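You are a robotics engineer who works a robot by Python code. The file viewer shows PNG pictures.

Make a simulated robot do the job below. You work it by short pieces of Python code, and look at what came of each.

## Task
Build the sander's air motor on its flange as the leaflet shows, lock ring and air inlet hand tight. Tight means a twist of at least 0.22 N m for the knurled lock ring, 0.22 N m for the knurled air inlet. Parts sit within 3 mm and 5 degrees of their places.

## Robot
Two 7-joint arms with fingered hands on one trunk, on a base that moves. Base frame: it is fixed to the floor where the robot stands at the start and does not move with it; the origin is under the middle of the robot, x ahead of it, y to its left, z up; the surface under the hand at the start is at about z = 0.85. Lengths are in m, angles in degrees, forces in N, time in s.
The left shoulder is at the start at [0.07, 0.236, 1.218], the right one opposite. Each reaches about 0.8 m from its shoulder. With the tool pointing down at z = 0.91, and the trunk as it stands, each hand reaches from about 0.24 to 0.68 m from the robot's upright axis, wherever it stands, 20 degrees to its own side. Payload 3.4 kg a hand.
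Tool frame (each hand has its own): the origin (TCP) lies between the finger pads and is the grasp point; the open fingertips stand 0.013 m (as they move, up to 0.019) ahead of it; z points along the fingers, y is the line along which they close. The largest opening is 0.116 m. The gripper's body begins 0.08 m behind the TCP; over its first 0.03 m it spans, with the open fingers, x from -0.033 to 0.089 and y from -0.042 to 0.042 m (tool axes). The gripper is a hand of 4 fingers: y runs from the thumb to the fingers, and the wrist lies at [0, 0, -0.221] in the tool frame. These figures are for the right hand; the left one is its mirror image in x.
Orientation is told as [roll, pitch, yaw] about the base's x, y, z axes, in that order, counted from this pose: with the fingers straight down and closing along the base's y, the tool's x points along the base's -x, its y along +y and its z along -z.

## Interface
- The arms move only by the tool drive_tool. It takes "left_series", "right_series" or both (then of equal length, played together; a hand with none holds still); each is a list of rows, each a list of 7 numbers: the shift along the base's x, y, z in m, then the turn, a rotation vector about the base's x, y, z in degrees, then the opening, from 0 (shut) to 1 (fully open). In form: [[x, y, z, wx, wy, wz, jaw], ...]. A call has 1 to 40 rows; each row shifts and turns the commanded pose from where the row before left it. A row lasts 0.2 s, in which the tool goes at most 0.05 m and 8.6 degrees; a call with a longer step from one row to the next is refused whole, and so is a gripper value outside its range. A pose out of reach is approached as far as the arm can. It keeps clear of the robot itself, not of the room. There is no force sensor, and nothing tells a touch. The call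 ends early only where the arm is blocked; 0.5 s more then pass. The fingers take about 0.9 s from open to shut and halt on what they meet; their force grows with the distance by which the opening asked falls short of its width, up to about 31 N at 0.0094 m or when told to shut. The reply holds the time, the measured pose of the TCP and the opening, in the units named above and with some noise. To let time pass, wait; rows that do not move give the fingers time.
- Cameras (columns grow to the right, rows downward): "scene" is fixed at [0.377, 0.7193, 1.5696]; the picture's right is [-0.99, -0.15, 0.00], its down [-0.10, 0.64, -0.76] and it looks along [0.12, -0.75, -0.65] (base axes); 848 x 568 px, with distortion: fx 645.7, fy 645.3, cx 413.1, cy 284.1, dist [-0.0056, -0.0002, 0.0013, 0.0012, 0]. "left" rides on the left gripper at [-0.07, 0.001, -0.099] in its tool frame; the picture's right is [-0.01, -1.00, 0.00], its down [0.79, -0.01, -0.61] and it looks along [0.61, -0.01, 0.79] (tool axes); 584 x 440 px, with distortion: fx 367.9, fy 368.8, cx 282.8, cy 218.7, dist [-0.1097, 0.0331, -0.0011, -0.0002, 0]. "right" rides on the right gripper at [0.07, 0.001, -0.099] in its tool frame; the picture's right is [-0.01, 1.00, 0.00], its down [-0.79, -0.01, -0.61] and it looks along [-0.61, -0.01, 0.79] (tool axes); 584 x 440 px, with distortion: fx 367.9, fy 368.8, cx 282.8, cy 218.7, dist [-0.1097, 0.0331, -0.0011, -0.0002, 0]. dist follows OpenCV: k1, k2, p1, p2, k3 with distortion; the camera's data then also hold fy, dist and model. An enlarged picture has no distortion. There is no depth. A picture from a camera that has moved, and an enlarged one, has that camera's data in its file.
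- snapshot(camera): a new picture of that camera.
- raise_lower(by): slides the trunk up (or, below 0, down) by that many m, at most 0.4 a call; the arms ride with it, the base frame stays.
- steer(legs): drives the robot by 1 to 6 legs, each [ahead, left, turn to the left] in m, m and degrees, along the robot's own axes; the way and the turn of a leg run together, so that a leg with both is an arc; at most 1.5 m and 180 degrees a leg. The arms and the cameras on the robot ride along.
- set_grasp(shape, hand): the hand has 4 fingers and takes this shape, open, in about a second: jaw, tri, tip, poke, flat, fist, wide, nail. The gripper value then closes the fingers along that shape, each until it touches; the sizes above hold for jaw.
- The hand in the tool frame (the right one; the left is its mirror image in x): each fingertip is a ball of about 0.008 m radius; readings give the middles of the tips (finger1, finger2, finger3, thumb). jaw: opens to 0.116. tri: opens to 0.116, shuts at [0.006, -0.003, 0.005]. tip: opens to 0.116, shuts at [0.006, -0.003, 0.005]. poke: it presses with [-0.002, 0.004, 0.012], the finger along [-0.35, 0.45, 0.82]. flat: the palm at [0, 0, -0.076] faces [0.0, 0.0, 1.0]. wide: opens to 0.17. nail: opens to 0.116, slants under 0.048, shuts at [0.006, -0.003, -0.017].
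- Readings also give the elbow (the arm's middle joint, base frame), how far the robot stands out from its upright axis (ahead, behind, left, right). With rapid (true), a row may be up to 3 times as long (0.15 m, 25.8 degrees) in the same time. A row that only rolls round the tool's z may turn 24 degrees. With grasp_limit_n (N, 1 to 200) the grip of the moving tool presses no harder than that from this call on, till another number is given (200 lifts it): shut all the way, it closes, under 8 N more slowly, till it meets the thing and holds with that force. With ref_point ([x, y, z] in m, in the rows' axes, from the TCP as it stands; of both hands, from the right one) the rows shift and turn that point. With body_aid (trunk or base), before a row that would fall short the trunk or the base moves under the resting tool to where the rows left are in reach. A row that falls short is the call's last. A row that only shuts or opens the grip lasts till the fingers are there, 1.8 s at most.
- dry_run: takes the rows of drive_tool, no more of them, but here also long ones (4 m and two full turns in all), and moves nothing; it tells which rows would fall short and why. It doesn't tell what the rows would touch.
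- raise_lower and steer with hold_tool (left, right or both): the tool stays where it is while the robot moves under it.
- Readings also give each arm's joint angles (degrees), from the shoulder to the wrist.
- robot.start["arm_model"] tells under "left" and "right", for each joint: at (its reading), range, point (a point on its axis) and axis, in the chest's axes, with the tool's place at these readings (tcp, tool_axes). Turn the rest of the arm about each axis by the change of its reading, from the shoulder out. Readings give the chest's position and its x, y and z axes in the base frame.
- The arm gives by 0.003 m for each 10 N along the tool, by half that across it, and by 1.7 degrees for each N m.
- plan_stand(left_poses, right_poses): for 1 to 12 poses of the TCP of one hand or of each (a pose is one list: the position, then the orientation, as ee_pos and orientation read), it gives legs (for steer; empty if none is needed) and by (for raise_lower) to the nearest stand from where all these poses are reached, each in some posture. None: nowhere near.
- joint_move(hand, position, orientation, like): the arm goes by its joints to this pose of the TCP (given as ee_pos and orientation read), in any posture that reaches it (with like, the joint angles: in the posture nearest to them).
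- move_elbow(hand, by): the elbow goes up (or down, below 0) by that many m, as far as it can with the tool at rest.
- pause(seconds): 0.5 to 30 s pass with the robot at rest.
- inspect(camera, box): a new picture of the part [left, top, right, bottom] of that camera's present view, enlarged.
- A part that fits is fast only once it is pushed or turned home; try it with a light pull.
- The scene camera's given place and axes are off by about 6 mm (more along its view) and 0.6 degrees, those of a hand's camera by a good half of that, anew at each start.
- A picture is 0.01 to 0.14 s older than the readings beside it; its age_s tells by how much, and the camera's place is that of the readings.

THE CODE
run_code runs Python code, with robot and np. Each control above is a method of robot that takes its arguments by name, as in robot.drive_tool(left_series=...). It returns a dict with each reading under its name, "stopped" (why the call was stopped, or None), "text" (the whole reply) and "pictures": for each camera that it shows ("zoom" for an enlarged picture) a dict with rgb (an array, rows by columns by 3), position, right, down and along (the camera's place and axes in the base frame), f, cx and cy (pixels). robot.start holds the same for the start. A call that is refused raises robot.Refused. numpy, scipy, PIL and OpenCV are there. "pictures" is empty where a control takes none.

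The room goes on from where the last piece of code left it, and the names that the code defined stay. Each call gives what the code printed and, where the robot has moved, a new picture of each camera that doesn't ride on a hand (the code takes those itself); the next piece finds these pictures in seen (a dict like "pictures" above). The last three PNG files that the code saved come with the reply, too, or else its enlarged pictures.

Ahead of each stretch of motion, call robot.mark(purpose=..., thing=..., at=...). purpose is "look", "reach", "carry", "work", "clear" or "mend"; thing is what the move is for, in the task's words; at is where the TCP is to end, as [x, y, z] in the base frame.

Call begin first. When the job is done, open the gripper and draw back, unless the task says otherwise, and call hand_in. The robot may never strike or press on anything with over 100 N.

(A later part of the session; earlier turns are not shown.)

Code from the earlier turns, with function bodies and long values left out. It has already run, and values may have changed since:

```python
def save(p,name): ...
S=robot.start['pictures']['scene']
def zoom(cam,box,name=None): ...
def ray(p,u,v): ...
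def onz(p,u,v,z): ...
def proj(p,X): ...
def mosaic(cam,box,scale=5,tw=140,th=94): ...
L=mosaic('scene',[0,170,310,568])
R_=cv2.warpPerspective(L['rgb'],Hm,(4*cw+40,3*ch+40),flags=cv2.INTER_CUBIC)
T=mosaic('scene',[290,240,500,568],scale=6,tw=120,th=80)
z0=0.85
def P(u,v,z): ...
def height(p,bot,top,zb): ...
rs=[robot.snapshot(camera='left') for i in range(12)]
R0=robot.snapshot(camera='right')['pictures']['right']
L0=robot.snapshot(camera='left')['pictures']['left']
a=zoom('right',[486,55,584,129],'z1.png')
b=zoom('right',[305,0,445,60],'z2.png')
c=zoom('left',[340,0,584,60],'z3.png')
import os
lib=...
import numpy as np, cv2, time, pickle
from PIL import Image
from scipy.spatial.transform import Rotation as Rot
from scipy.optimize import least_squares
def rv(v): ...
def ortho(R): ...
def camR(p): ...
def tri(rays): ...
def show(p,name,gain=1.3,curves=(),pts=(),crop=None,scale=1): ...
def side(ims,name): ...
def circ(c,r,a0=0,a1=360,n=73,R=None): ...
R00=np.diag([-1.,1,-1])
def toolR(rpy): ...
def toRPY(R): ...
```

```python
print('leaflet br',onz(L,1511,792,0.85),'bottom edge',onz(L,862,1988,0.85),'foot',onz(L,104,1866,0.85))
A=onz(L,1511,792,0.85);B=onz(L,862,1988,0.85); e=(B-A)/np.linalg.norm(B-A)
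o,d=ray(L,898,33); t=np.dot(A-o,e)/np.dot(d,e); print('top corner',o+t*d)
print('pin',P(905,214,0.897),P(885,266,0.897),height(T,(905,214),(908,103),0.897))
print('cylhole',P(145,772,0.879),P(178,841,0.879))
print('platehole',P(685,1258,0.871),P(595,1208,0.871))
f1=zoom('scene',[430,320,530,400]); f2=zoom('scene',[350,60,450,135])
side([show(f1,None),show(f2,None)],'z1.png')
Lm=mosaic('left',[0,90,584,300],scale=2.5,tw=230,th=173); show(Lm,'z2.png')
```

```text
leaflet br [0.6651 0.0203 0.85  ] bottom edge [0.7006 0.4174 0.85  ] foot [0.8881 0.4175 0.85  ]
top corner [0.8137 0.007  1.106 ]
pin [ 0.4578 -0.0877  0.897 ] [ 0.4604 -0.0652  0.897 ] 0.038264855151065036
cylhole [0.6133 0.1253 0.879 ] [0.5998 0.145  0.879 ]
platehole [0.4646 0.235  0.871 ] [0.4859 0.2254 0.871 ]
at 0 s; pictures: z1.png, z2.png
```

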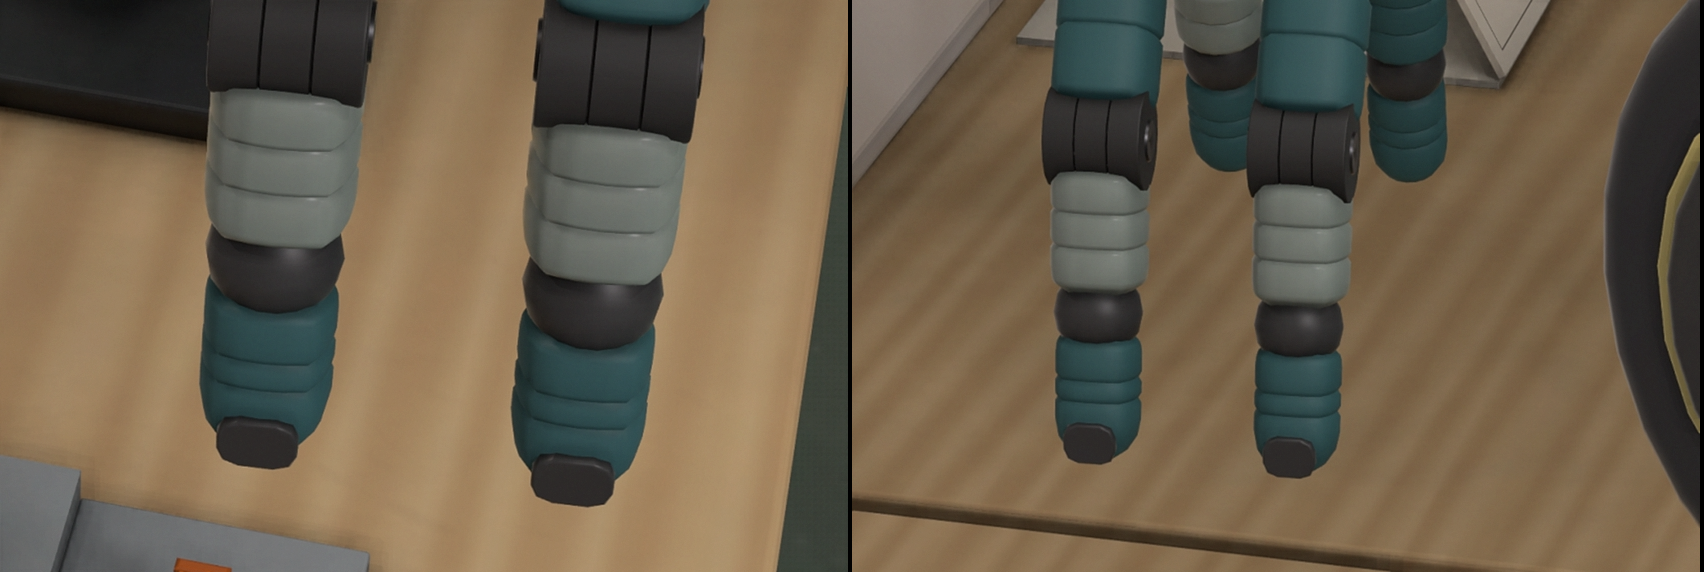

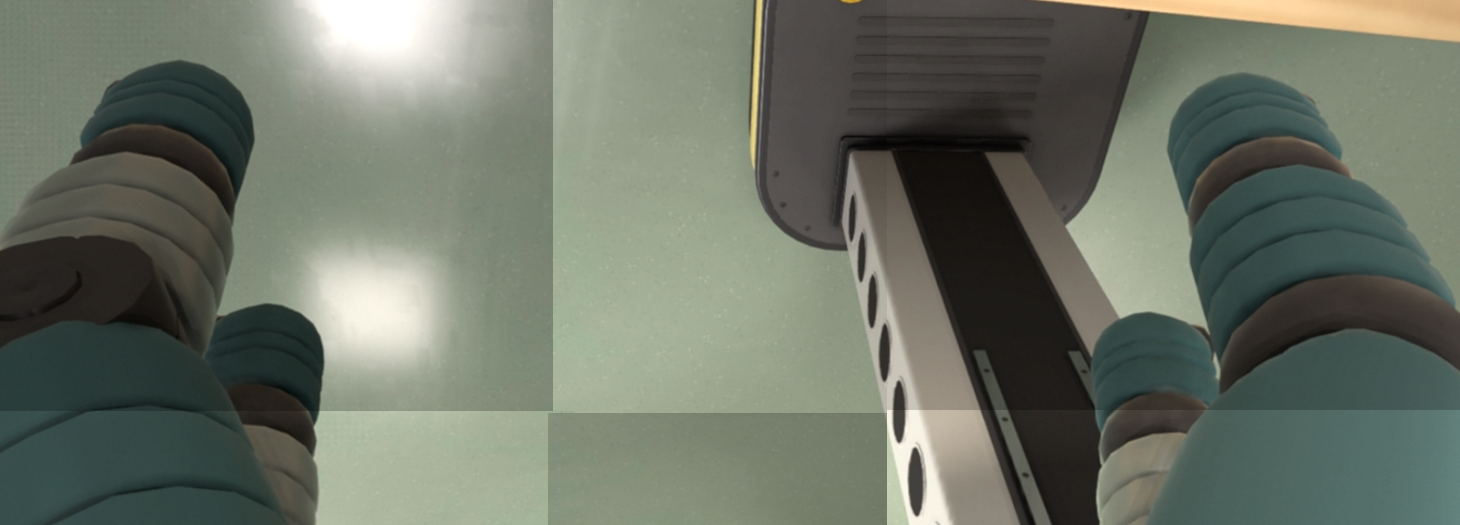

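```python
st=robot.start
def ball(p,X,r):
    d=X-np.array(p['position']); d/=np.linalg.norm(d); u=np.cross(d,[0.3,0.5,0.8]);u/=np.linalg.norm(u);v=np.cross(d,u)
    t=np.linspace(0,2*np.pi,40)[:,None]; return proj(p,X+r*(np.cos(t)*u+np.sin(t)*v))
nom=np.array([[0.019,0.066,0.005],[-0.019,0.066,0.005],[-0.019,-0.066,0.005],[0.019,-0.066,0.005]])
def tcp_from_cam(p,hand):
    # nominal mount
    s=-1 if hand=='left' else 1
    return None
for hand,pp in (('left',L0),('right',R0)):
    Rt=toolR(st[hand+'_orientation']); X=np.array(st[hand+'_ee_pos'])
    print(hand,'cam in tool',Rt.T@(pp['position']-X),'\n',Rt.T@camR(pp))
tl=np.array(st['left_ee_pos'])+nom@toolR(st['left_orientation']).T
tr_=np.array(st['right_ee_pos'])+nom@toolR(st['right_orientation']).T
show(Lm,'z2.png',curves=[ball(Lm,X,0.008) for X in tl])
side([show(f1,None,curves=[ball(f1,X,0.008) for X in tl]),show(f2,None,curves=[ball(f2,X,0.008) for X in tr_])],'z1.png')
d=robot.dry_run(left_series=[[0.11,0.025,-0.17,0,0,0,0.6],[0,0,-0.11,0,0,0,0.6],[0,0,0.09,0,0,0,0.6],[-0.03,-0.375,0,0,0,0,0.6],[0,0,-0.06,0,0,0,0.6]])
print(d)
```

```text
left cam in tool [-0.0701  0.0014 -0.0985] 
 [[-0.0089  0.794   0.6078]
 [-1.     -0.009  -0.0029]
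 [ 0.0032 -0.6078  0.7941]]
right cam in tool [ 0.0715  0.0012 -0.1002] 
 [[-0.0081 -0.7955 -0.606 ]
 [ 1.     -0.0052 -0.0065]
 [ 0.0021 -0.606   0.7955]]
{'stopped': None, 'text': 'left hand would fall short: row 4, 5 (row 4: joint 1, 2 at its end (1 is at the shoulder); short by 0.204 m and 0.0 degrees; another posture of the arm reaches the last pose; with body_aid the robot looks for a place from which the rows are in reach)\nleft fingertips at the last pose, as now bent (base frame): [[0.479, -0.001, 0.918], [0.441, -0.001, 0.918], [0.441, -0.133, 0.918], [0.479, -0.133, 0.918]]', 'left hand would fall short': 'row 4, 5 (row 4: joint 1, 2 at its end (1 is at the shoulder); short by 0.204 m and 0.0 degrees; another posture of the arm reaches the last pose; with body_aid the robot looks for a place from which the rows are in reach)', 'left fingertips at the last pose, as now bent (base frame)': [[0.479, -0.001, 0.918], [0.441, -0.001, 0.918], [0.441, -0.133, 0.918], [0.479, -0.133, 0.918]], 'pictures': {}}
at 0 s; pictures: scene, z2.png, z1.png
```

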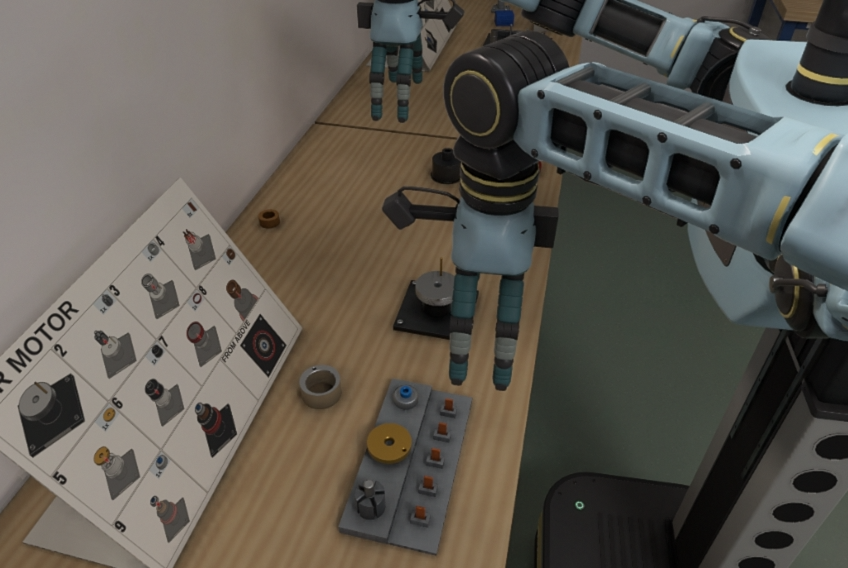

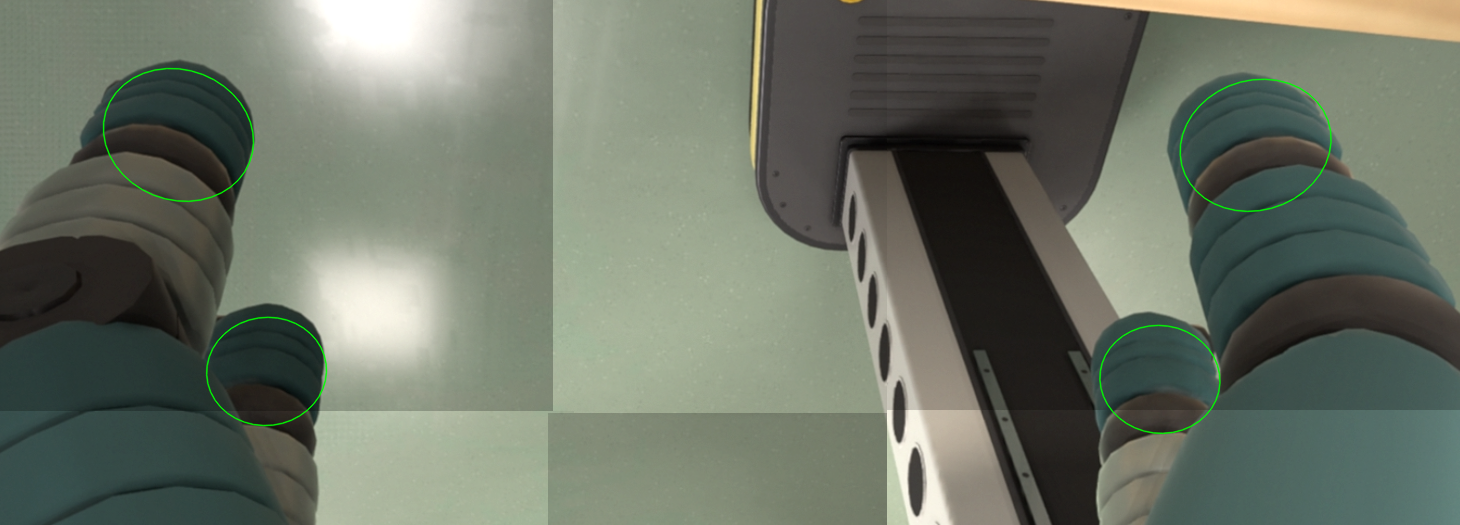

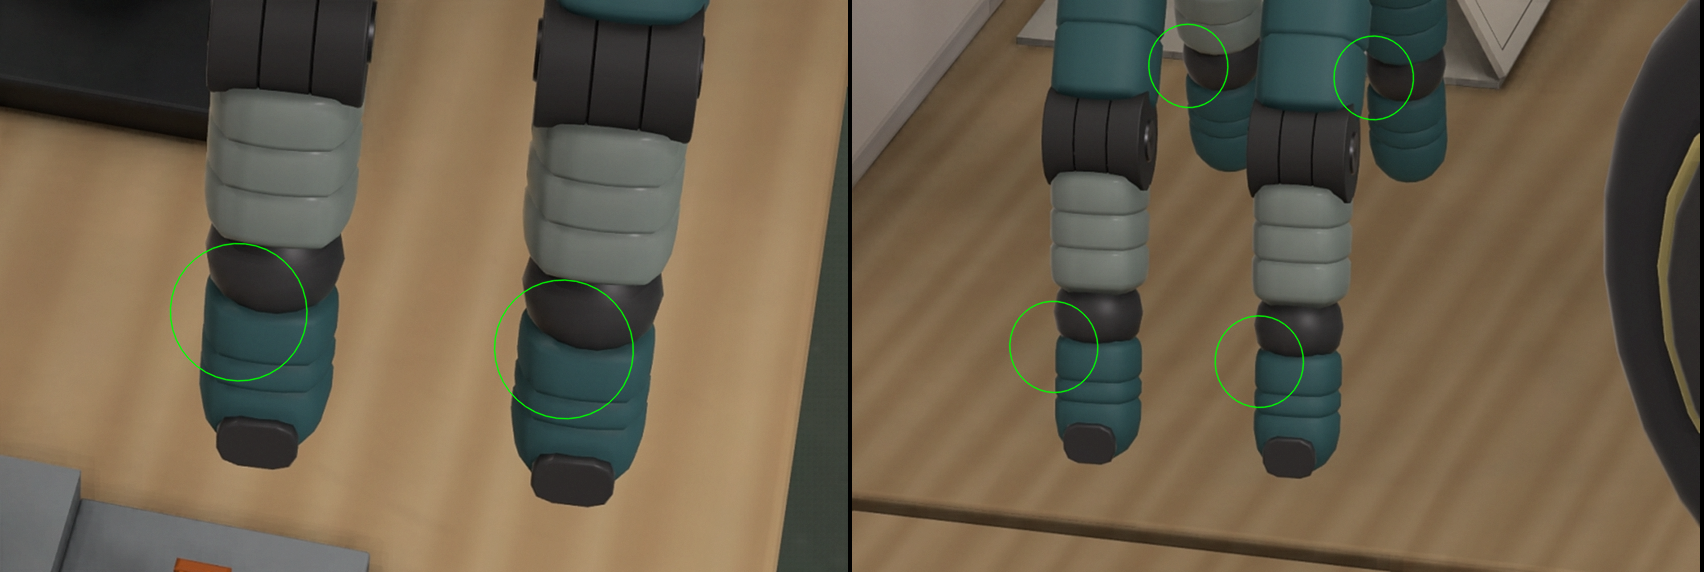

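```python
lib2=r'''
AM=robot.start['arm_model']
def fk(hand,q,chest=np.array([0,0,1.218]),full=False):
    m=AM[hand]; R=np.eye(3); t=np.zeros(3); pts=[]; axs=[]
    for i in range(7):
        ax=np.array(m['axis'][i]);ax=ax/np.linalg.norm(ax); pt=np.array(m['point'][i])
        pts.append(R@pt+t+chest); axs.append(R@ax)
        Ri=rv(ax*np.radians(q[i]-m['at'][i])); t=R@(pt-Ri@pt)+t; R=R@Ri
    X=R@np.array(m['tcp'])+t+chest; Rt=R@ortho(np.array(m['tool_axes']).T)
    return (X,Rt,np.array(pts),np.array(axs)) if full else (X,Rt)
def ik(hand,X,rpy,q0,chest=np.array([0,0,1.218]),w=1e-4,qref=None):
    lo,hi=np.array(AM[hand]['range']).T; Rd=toolR(rpy); qref=np.array(q0 if qref is None else qref,float)
    def f(q):
        x,R=fk(hand,q,chest); return np.r_[(x-X)*10,Rot.from_matrix(R@Rd.T).as_rotvec()*3,w*(q-qref)]
    s=least_squares(f,np.clip(q0,lo+.5,hi-.5),bounds=(lo,hi)); return s.x,np.linalg.norm(s.fun[:6])/10
'''
open('lib.py','a').write(lib2); exec(lib2)
print(fk('left',st['left_joint angles']),fk('left',np.zeros(7),full=True))
for nm,X,yaw in [('rotor hi',[0.49,0.305,1.0],0),('rotor',[0.49,0.305,0.88],0),('cyl',[0.6,0.135,0.87],0),('flange hi',[0.46,-0.065,1.0],0),('flange',[0.46,-0.065,0.92],0),('vane',[0.42,0.15,0.88],0)]:
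    print(nm)
    for q2 in (0,20,40,60,80,100,120):
        best=None
        for q0 in ([70,q2,-60,80,-80,90,0],[70,q2,60,80,80,90,0],[30,q2,-20,80,-50,80,0],[70,q2,60,80,-80,-90,0]):
            lo,hi=np.array(AM['left']['range']).T; Rd=toolR([0,0,yaw])
            def f(q):
                x,R=fk('left',q); return np.r_[(x-X)*10,Rot.from_matrix(R@Rd.T).as_rotvec()*3,0.01*(q[1]-q2)]
            s=least_squares(f,q0,bounds=(lo,hi))
            if s.cost<1e-6:
                print('  ',np.round(s.x),'elbow',np.round(fk('left',s.x,full=True)[2][3],2)); break
```

```text
(array([0.3746, 0.2824, 1.175 ]), array([[-1.    , -0.0001,  0.005 ],
       [-0.0001,  1.    ,  0.0017],
       [-0.005 ,  0.0017, -1.    ]])) (array([0.0688, 0.2357, 0.42  ]), array([[-0.    ,  1.    ,  0.0028],
       [ 1.    ,  0.    ,  0.0004],
       [ 0.0004,  0.0028, -1.    ]]), array([[0.0668, 0.1685, 1.2184],
       [0.0668, 0.2354, 1.2184],
       [0.067 , 0.2354, 1.1363],
       [0.0962, 0.2355, 0.9449],
       [0.0678, 0.2355, 0.8477],
       [0.0683, 0.2356, 0.6414],
       [0.0684, 0.2356, 0.5864]]), array([[ 0.    , -1.    , -0.0005],
       [ 1.    ,  0.    ,  0.0028],
       [-0.0028, -0.0004,  1.    ],
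       [-0.    , -1.    , -0.0005],
       [-0.0027, -0.0005,  1.    ],
       [-0.0001, -1.    , -0.0005],
       [-0.0028, -0.0004,  1.    ]]))
rotor hi
   [ 82.  60. -79.  96. -94.  94. -54.] elbow [0.23 0.46 1.2 ]
rotor
   [  25.   20.   -6.   91. -157.  115.  -84.] elbow [0.2  0.33 1.  ]
   [  32.   40.  -28.   91. -131.  104.  -67.] elbow [0.21 0.4  1.05]
cyl
   [  56.    0.  -27.   44. -157.   96.  -71.] elbow [0.31 0.22 1.09]
flange hi
   [  77.    0.  -73.   74. -107.  102.  -19.] elbow [0.34 0.21 1.17]
flange
   [  69.    0.  -77.   72. -114.   95.  -22.] elbow [0.32 0.21 1.13]
vane
   [  45.   40.  -59.  109. -122.   99.  -32.] elbow [0.24 0.39 1.07]
at 0 s; pictures: none, as the robot has not moved
```

```python
lo,hi=np.array(AM['left']['range']).T
def family(hand,X,rpy,q0,chest=np.array([0,0,1.218])):
    lo,hi=np.array(AM[hand]['range']).T
    q,e=ik(hand,X,rpy,q0,chest); out=[q]; Rd=toolR(rpy)
    for sgn in (1,-1):
        qq=q.copy(); prev=None
        for k in range(40):
            x,R,pts,axs=fk(hand,qq,chest,True); J=np.vstack([np.cross(axs,x-pts).T,axs.T]); n=np.linalg.svd(J)[2][-1]
            if prev is None: n=n*sgn*np.sign(n[1])
            elif n@prev<0: n=-n
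            prev=n; q2=qq+n*14
            if np.any(q2<lo) or np.any(q2>hi): break
            qq,e=ik(hand,X,rpy,q2,chest,w=1e-5)
            if e>1e-3: break
            out.append(qq) if sgn>0 else out.insert(0,qq)
    return np.array(out)
for nm,X,yaw in [('start',[0.381,0.284,1.173],0),('rotor hi',[0.49,0.305,1.0],0),('rotor',[0.49,0.305,0.88],0),('cyl',[0.6,0.135,0.87],0),('flange hi',[0.46,-0.065,1.0],0),('flange',[0.46,-0.065,0.92],0),('vane',[0.42,0.15,0.88],0)]:
    F=family('left',np.array(X),[0,0,yaw],[70,40,-70,90,-100,95,-40] if nm!='start' else st['left_joint angles'])
    print(nm)
    for q in F[::2]: print('  ',np.round(q),'elbow',np.round(fk('left',q,full=True)[2][3],2))
def rows_line(d,w,jaw,n): return [list(np.array(d)/n)+list(np.array(w)/n)+[jaw]]*n
rows=rows_line([0.11,0.025,-0.17],[0,0,0],0.6,6)+rows_line([0,0,-0.11],[0,0,0],0.6,4)+rows_line([0,0,0.09],[0,0,0],0.6,4)+rows_line([-0.03,-0.375,0],[0,0,0],0.6,12)+rows_line([0,0,-0.06],[0,0,0],0.6,3)
print(robot.dry_run(left_series=rows)['text'])
```

```text
start
   [-59. 111.  88. 114. -68. 109. -41.] elbow [0.18 0.48 1.28]
   [-41. 113.  67. 114. -64. 104. -44.] elbow [0.16 0.48 1.31]
   [-24. 117.  48. 114. -59.  97. -47.] elbow [0.14 0.47 1.34]
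   [-11. 126.  30. 114. -51.  88. -54.] elbow [0.12 0.45 1.38]
   [ -3. 140.  15. 114. -40.  79. -63.] elbow [0.1  0.4  1.43]
rotor hi
   [  52.   49.  -38.   96. -113.  112.  -59.] elbow [0.23 0.43 1.12]
   [  65.   56.  -57.   96. -103.  103.  -56.] elbow [0.23 0.45 1.16]
   [ 80.  60. -77.  96. -94.  95. -54.] elbow [0.23 0.46 1.2 ]
   [ 96.  60. -97.  96. -87.  88. -54.] elbow [0.23 0.46 1.23]
   [ 112.   58. -118.   96.  -79.   80.  -55.] elbow [0.23 0.45 1.27]
   [ 125.   52. -137.   96.  -70.   71.  -58.] elbow [0.23 0.44 1.31]
rotor
   [  27.   27.  -12.   91. -148.  112.  -77.] elbow [0.2  0.35 1.01]
   [  32.   39.  -27.   91. -132.  104.  -68.] elbow [0.21 0.4  1.04]
   [  41.   49.  -44.   91. -120.   96.  -61.] elbow [0.21 0.43 1.09]
   [  54.   55.  -63.   91. -110.   87.  -58.] elbow [0.22 0.44 1.13]
   [  70.   57.  -84.   91. -101.   80.  -56.] elbow [0.23 0.45 1.16]
   [  85.   57. -104.   91.  -93.   72.  -55.] elbow [0.24 0.45 1.2 ]
   [ 100.   53. -124.   91.  -84.   64.  -55.] elbow [0.25 0.44 1.23]
   [ 111.   46. -143.   91.  -72.   54.  -57.] elbow [0.26 0.42 1.27]
cyl
   [  55.   -2.  -22.   44. -163.   97.  -73.] elbow [0.31 0.21 1.08]
   [  59.    4.  -40.   44. -144.   94.  -67.] elbow [0.31 0.24 1.1 ]
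   [  65.    9.  -59.   44. -126.   89.  -62.] elbow [0.32 0.26 1.11]
   [  72.   12.  -78.   44. -108.   83.  -59.] elbow [0.33 0.27 1.14]
   [ 79.  12. -97.  44. -91.  76. -58.] elbow [0.33 0.27 1.16]
   [  86.   10. -116.   44.  -73.   70.  -59.] elbow [0.34 0.26 1.19]
   [  92.    6. -134.   44.  -54.   64.  -62.] elbow [0.34 0.24 1.21]
flange hi
   [  68.   -4.  -61.   74. -122.  111.  -23.] elbow [0.32 0.19 1.13]
   [  79.    0.  -76.   74. -105.  100.  -19.] elbow [0.34 0.21 1.17]
   [ 91.   2. -91.  74. -88.  89. -18.] elbow [0.34 0.22 1.22]
   [ 103.    0. -107.   74.  -72.   78.  -19.] elbow [0.33 0.21 1.27]
   [ 115.   -5. -121.   74.  -55.   68.  -25.] elbow [0.32 0.19 1.32]
   [ 124.  -12. -134.   74.  -36.   61.  -33.] elbow [0.3  0.16 1.35]
   [ 131.  -20. -145.   74.  -16.   56.  -43.] elbow [0.27 0.12 1.37]
flange
   [  45.  -13.  -44.   72. -155.  112.  -39.] elbow [0.27 0.15 1.05]
   [  54.   -6.  -58.   72. -137.  107.  -30.] elbow [0.3  0.18 1.07]
   [  65.   -1.  -72.   72. -119.   98.  -23.] elbow [0.32 0.2  1.11]
   [  77.    1.  -88.   72. -103.   88.  -19.] elbow [0.33 0.21 1.16]
   [  89.   -0. -103.   72.  -86.   77.  -18.] elbow [0.34 0.21 1.21]
   [ 100.   -4. -119.   72.  -69.   66.  -21.] elbow [0.34 0.19 1.25]
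   [ 110.  -11. -132.   72.  -51.   57.  -27.] elbow [0.32 0.16 1.29]
   [ 117.  -19. -144.   72.  -31.   51.  -36.] elbow [0.3  0.13 1.31]
vane
   [  27.   26.  -37.  109. -140.  113.  -45.] elbow [0.2  0.34 1.  ]
   [  38.   36.  -51.  109. -127.  104.  -36.] elbow [0.23 0.38 1.05]
   [  53.   43.  -68.  109. -117.   94.  -30.] elbow [0.25 0.4  1.09]
   [  68.   45.  -86.  109. -108.   84.  -26.] elbow [0.27 0.41 1.14]
   [  85.   44. -105.  109. -100.   74.  -23.] elbow [0.28 0.41 1.19]
   [ 100.   39. -123.  109.  -91.   62.  -22.] elbow [0.29 0.39 1.24]
   [ 112.   30. -139.  109.  -80.   50.  -23.] elbow [0.3  0.36 1.29]
left hand would fall short: row 20, 21, 22, 23, 24, 25, 26, 27, 28, 29 (row 20: joint 1, 2 at its end (1 is at the shoulder); short by 0.015 m and 0.0 degrees; another posture of the arm reaches the last pose; with body_aid the robot looks for a place from which the rows are in reach)
left fingertips at the last pose, as now bent (base frame): [[0.478, 0.0, 0.918], [0.44, 0.0, 0.918], [0.441, -0.132, 0.918], [0.479, -0.132, 0.918]]
at 0 s; pictures: scene
```

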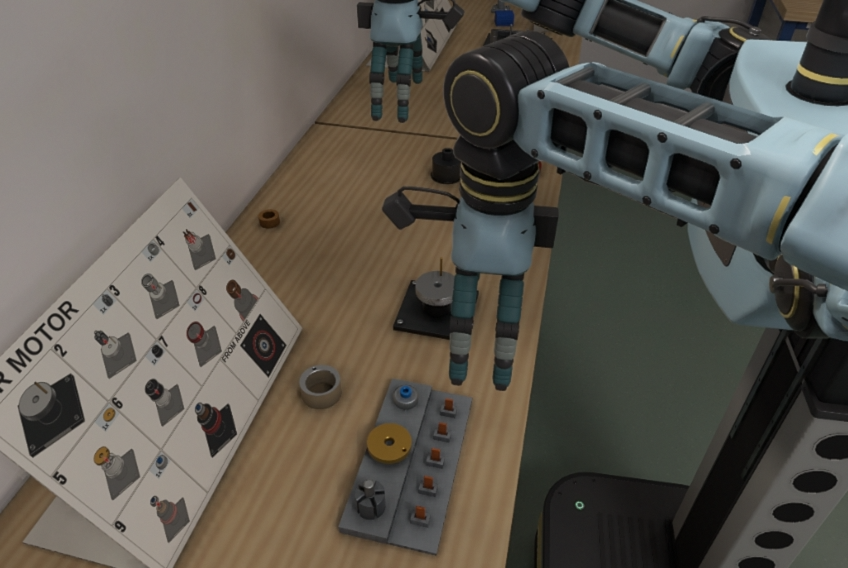

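```python
q0=np.array(st['left_joint angles'])
for X,yaw in [([0.49,0.30,1.05],-20)]:
  F=family('left',np.array(X),[0,0,yaw],[90,60,-90,96,-90,90,-70])
  for qe in F[::2]:
    print('end',np.round(qe))
    path=[fk('left',q0+(qe-q0)*s,full=True) for s in np.linspace(0,1,9)]
    for x,R,pts,ax in path[1:-1]: print('    ',np.round(x,3),np.round(toRPY(R)),np.round(pts[3],2))
```

```text
end [  65.   52.  -48.   95. -104.  113.  -75.]
     [0.381 0.341 1.177] [-2. -4.  5.] [0.09 0.48 1.35]
     [0.383 0.386 1.162] [-5. -5.  9.] [0.08 0.49 1.31]
     [0.388 0.412 1.136] [-8. -5. 10.] [0.08 0.51 1.26]
     [0.398 0.417 1.105] [-10.  -3.   8.] [0.1  0.51 1.22]
     [0.416 0.404 1.076] [-11.  -2.   4.] [0.12 0.5  1.19]
     [0.439 0.377 1.055] [-10.  -1.  -3.] [0.16 0.49 1.17]
     [0.465 0.34  1.046] [ -6.  -1. -11.] [0.2  0.47 1.16]
end [ 79.  57. -67.  95. -94. 104. -74.]
     [0.38  0.342 1.176] [-3. -3.  7.] [0.09 0.47 1.35]
     [0.382 0.385 1.16 ] [-7. -4. 11.] [0.07 0.49 1.31]
     [0.387 0.407 1.133] [-11.  -4.  12.] [0.07 0.51 1.27]
     [0.399 0.408 1.101] [-14.  -3.  10.] [0.09 0.51 1.23]
     [0.418 0.391 1.073] [-15.  -2.   5.] [0.12 0.51 1.2 ]
     [0.441 0.363 1.054] [-13.  -1.  -3.] [0.16 0.49 1.19]
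     [0.465 0.33  1.046] [ -8.  -1. -11.] [0.2  0.48 1.18]
end [ 95.  59. -87.  95. -87.  97. -74.]
     [0.38  0.344 1.175] [-4. -3.  8.] [0.09 0.47 1.35]
     [0.381 0.385 1.157] [-10.  -4.  12.] [0.07 0.49 1.31]
     [0.387 0.402 1.127] [-15.  -3.  13.] [0.07 0.51 1.27]
     [0.401 0.396 1.095] [-18.  -2.  11.] [0.09 0.51 1.23]
     [0.421 0.373 1.068] [-19.  -2.   5.] [0.12 0.51 1.21]
     [0.444 0.343 1.05 ] [-17.  -2.  -3.] [0.16 0.49 1.2 ]
     [0.467 0.315 1.044] [-10.  -1. -12.] [0.2  0.48 1.21]
end [ 111.   58. -108.   95.  -79.   89.  -75.]
     [0.379 0.345 1.173] [-6. -3.  9.] [0.08 0.48 1.35]
     [0.38  0.383 1.153] [-13.  -4.  14.] [0.06 0.49 1.31]
     [0.389 0.393 1.12 ] [-19.  -3.  14.] [0.07 0.51 1.27]
     [0.405 0.377 1.087] [-24.  -2.  11.] [0.09 0.51 1.23]
     [0.427 0.346 1.062] [-24.  -2.   4.] [0.12 0.5  1.21]
     [0.448 0.314 1.046] [-21.  -2.  -5.] [0.16 0.49 1.21]
     [0.469 0.294 1.041] [-12.  -1. -13.] [0.2  0.48 1.23]
end [ 125.   54. -128.   95.  -70.   81.  -77.]
     [0.378 0.345 1.171] [-8. -3. 10.] [0.08 0.48 1.35]
     [0.381 0.377 1.146] [-17.  -3.  15.] [0.06 0.5  1.3 ]
     [0.393 0.375 1.111] [-25.  -2.  14.] [0.07 0.51 1.26]
     [0.413 0.346 1.079] [-30.  -1.   9.] [0.1  0.51 1.22]
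     [0.434 0.305 1.056] [-30.  -1.   1.] [0.14 0.5  1.21]
     [0.452 0.272 1.041] [-25.  -2.  -8.] [0.18 0.49 1.22]
     [0.469 0.266 1.036] [-15.  -1. -16.] [0.21 0.47 1.26]
end [ 137.   46. -146.   95.  -59.   72.  -81.]
     [0.378 0.341 1.167] [-11.  -3.  10.] [0.08 0.48 1.34]
     [0.384 0.363 1.137] [-23.  -2.  14.] [0.06 0.5  1.29]
     [0.4   0.344 1.102] [-33.  -0.  12.] [0.08 0.51 1.24]
     [0.42  0.298 1.072] [-38.  -0.   5.] [0.11 0.51 1.21]
     [0.436 0.246 1.051] [-38.  -1.  -4.] [0.16 0.49 1.21]
     [0.448 0.216 1.034] [-31.  -1. -14.] [0.2  0.47 1.24]
     [0.465 0.231 1.027] [-17.  -1. -19.] [0.23 0.45 1.29]
at 0 s; pictures: none, as the robot has not moved
```

```python
c0=P(477,1521,0.891); print(c0)
for uv in [(566,1508),(509,1592),(404,1560),(404,1484),(505,1444)]:
    d=P(*uv,0.891)-c0; a_=np.degrees(np.arctan2(d[1],d[0])); print(a_,a_%72,np.linalg.norm(d))
# scene pictures of the parts before any occlusion
SC={}
for n,(u,v) in dict(rotor=(370,500),plate=(389,443),inlet=(405,397),cyl=(320,386),flange=(432,290),v1=(446,420),v2=(436,457),v3=(424,500),muf=(269,218),hous=(446,165)).items():
    SC[n]=zoom('scene',[u-70,v-47,u+71,v+48])
print(SC['rotor']['f'])
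zz=zoom('scene',[20,370,160,470]); Lz=np.clip(R_*1.5,0,255).astype(np.uint8)
side([cv2.resize(Lz[120:300,720:900],None,fx=3,fy=3,interpolation=cv2.INTER_CUBIC),cv2.resize(Lz[110:290,1750:1930],None,fx=3,fy=3,interpolation=cv2.INTER_CUBIC),cv2.resize(Lz[570:750,190:370],None,fx=3,fy=3,interpolation=cv2.INTER_CUBIC)],'z1.png')
```

```text
[0.4922 0.3153 0.891 ]
-161.7441009473866 54.25589905261339 0.01754162545965146
123.38523035413866 51.385230354138656 0.016770879754679058
40.52141748557215 40.52141748557215 0.016111290407636463
-19.88902270266985 52.11097729733015 0.016903279132591407
-96.42427065846717 47.575729341532835 0.01773297638002544
3880.2
at 0 s; pictures: z1.png
```

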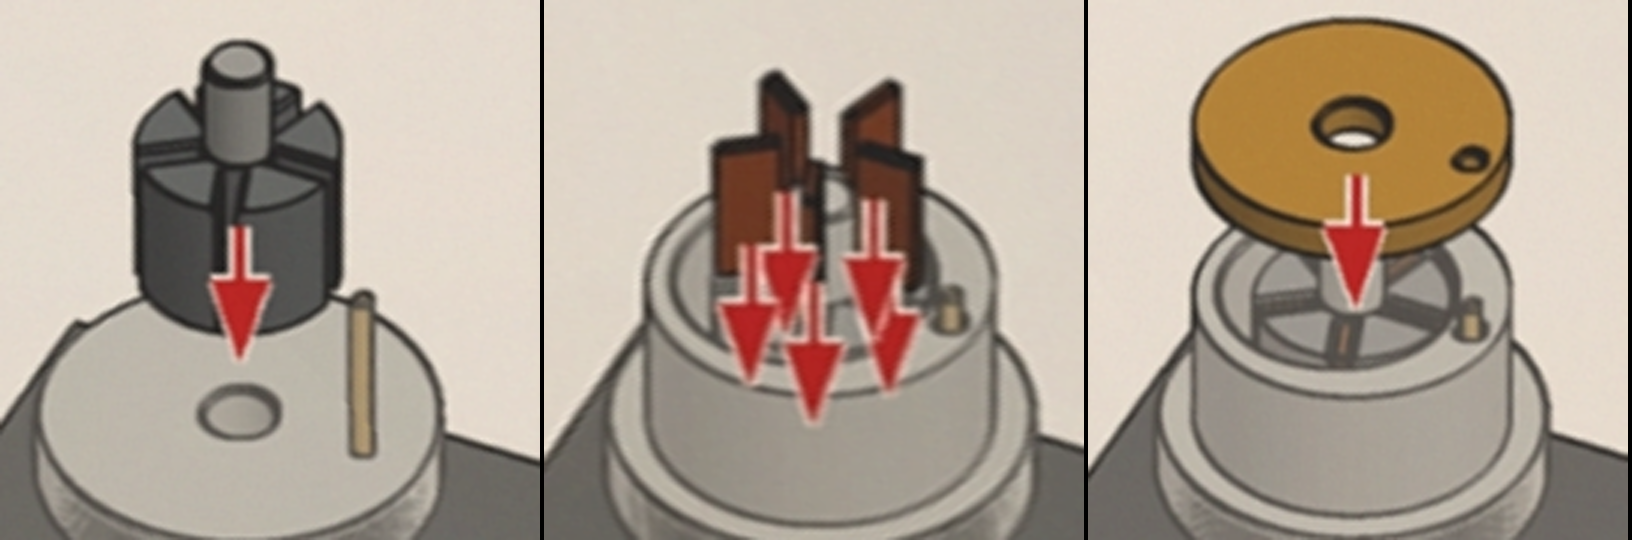

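```python
lib3=r'''
CMD={};LOG=[];LAST={}
def brief(r,hand):
    LOG.append({k:v for k,v in r.items() if k not in('pictures','text')}); LAST.update(LOG[-1])
    c=CMD.get(hand)
    print('t',r['time'],'stop',r['stopped'],hand,'pos',r[hand+'_ee_pos'],'ori',r[hand+'_orientation'],'gap',r[hand+'_finger_gap'],'q',r[hand+'_joint angles'])
    if c is not None: print('   cmd',c[0],c[1],c[2],'meas-cmd mm',np.round((np.array(r[hand+'_ee_pos'])-c[0])*1e3,1),'tips',r[hand+'_fingertips'])
    if r['stopped']: print(r['text'])
def plan(hand,wps,smooth=True):
    # wps: (pos,rpy,jaw,speed m/row[,deg/row]); returns rows
    p0,o0,j0=CMD[hand]; K=[np.r_[p0,o0,j0]]; Tm=[0.]
    for w in wps:
        k=K[-1].copy()
        if w[0] is not None: k[:3]=w[0]
        if w[1] is not None: k[3:6]=w[1] if np.ndim(w[1]) else [0,0,w[1]]
        if w[2] is not None: k[6]=w[2]
        wm=w[4] if len(w)>4 else 8.0
        n=max(np.linalg.norm(k[:3]-K[-1][:3])/w[3],np.linalg.norm(k[3:6]-K[-1][3:6])/wm,abs(k[6]-K[-1][6])/0.22,0.2)
        K.append(k);Tm.append(Tm[-1]+n)
    K=np.array(K);Tm=np.array(Tm); hw=0.9 if smooth else 0.0
    N=int(np.ceil(Tm[-1]+2*hw-1e-9)); ts=np.linspace(-hw,Tm[-1]+hw,N+1); off=np.linspace(-hw,hw,19)
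    Q=np.array([[np.interp(t+off,Tm,K[:,i]).mean() for i in range(7)] for t in ts]); Q[0]=K[0];Q[-1]=K[-1]
    rows=[]
    for a,b in zip(Q[:-1],Q[1:]):
        w=Rot.from_matrix(toolR(b[3:6])@toolR(a[3:6]).T).as_rotvec(degrees=True)
        rows.append([float(v) for v in np.r_[b[:3]-a[:3],w,np.clip(b[6],0,1)]])
    return rows,K[-1]
def go(hand,wps,smooth=True,dry=False,**kw):
    rows,k=plan(hand,wps,smooth)
    if dry:
        t=robot.dry_run(**{hand+'_series':rows})['text']; print(len(rows),'rows:',t.split('\n')[0]); return t
    r=robot.drive_tool(**{hand+'_series':rows},**kw); CMD[hand]=[k[:3].copy(),k[3:6].copy(),float(k[6])]
    brief(r,hand); return r
def grip(hand,jaw,n=1,**kw):
    r=robot.drive_tool(**{hand+'_series':[[0,0,0,0,0,0,float(jaw)]]*n},**kw); CMD[hand][2]=float(jaw); brief(r,hand); return r
def snap(cam): return robot.snapshot(camera=cam)['pictures'][cam]
def zat(cam,X,size,base=None):
    # enlarged picture about the point X, about size metres wide
    b=base or snap(cam); u,v=proj(b,X)[0]; H,W=b['rgb'].shape[:2]
    dep=np.dot(np.array(X)-b['position'],b['along']); w=min(max(size/dep*b['f'],W/6),W); h=w*H/W
    l=float(np.clip(u-w/2,0,W-w)); t=float(np.clip(v-h/2,0,H-h))
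    p=zoom(cam,[l,t,l+w,t+h]); p['cam']=cam; return p
'''
open('lib.py','a').write(lib3); exec(lib3)
robot.mark(purpose='reach',thing='rotor',at=[0.49,0.305,0.885])
r=robot.joint_move(hand='left',position=[0.49,0.30,1.04],orientation=[0,0,-5],like=[90,59,-83,95,-89,98,-60])
CMD['left']=[np.array([0.49,0.30,1.04]),np.array([0,0,-5.]),1.0]
brief(r,'left')
L1=snap('left'); show(L1,'z1.png',gain=1); print({k:v for k,v in L1.items() if k!='rgb'})
```

```text
t 3.6 stop None left pos [0.4897, 0.2987, 1.0385] ori [-0.1, 0.0, -5.0] gap 0.1157 q [88.0, 60.3, -81.1, 97.9, -90.0, 97.2, -57.5]
   cmd [0.49 0.3  1.04] [ 0.  0. -5.] 1.0 meas-cmd mm [-0.3 -1.3 -1.5] tips [[-0.0193, 0.0663, 0.005], [0.0195, 0.0655, 0.0045], [0.0192, -0.0659, 0.0055], [-0.0194, -0.0669, 0.0049]]
{'position': array([0.5613, 0.2945, 1.1388]), 'right': array([-0.0792, -0.9969,  0.0035]), 'down': array([-0.791 ,  0.0651,  0.6083]), 'along': array([-0.6067,  0.0453, -0.7937]), 'f': 367.9, 'cx': 282.8, 'cy': 218.7, 'fy': 368.8, 'dist': array([-0.1097,  0.0331, -0.0011, -0.0002,  0.    ]), 'model': 'radial', 'age_s': 0.11}
at 4 s; pictures: scene, z1.png
```

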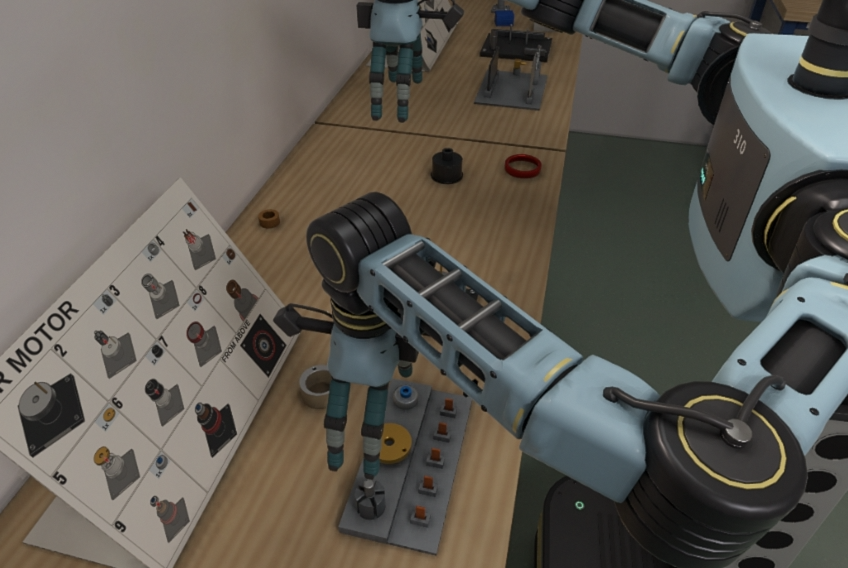

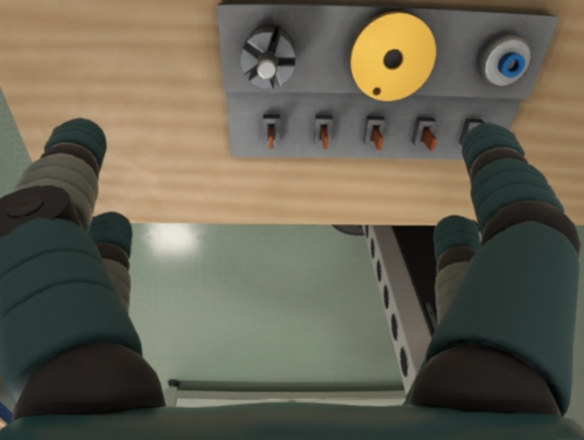

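```python
def zc(cam,u,v,w):
    W,H=(848,568) if cam=='scene' else (584,440); h=w*H/W
    l=float(np.clip(u-w/2,0,W-w)); t=float(np.clip(v-h/2,0,H-h)); p=zoom(cam,[l,t,l+w,t+h]); p['cam']=cam; return p
A1={n:zc('left',*v) for n,v in dict(rotor=(268,57,100),plate=(393,56,135),inlet=(506,60,100),v45=(298,130,100),v23=(402,130,105),tray=(385,85,400)).items()}
SC['hous']=zc('scene',447,166,142); SC['ring']=zc('scene',522,166,142)
fL1=zc('scene',355,450,142)
side([show(A1[n],None,1) for n in ['rotor','plate','inlet']],'z1.png')
side([show(A1[n],None,1) for n in ['v45','v23','tray']],'z2.png')
side([show(SC['hous'],None,1.6,crop=(250,130,848,440),scale=1.5),show(SC['ring'],None,1.5,crop=(250,130,600,440),scale=1.5)],'z3.png')
```

```text
at 4 s; pictures: z1.png, z2.png, z3.png
```

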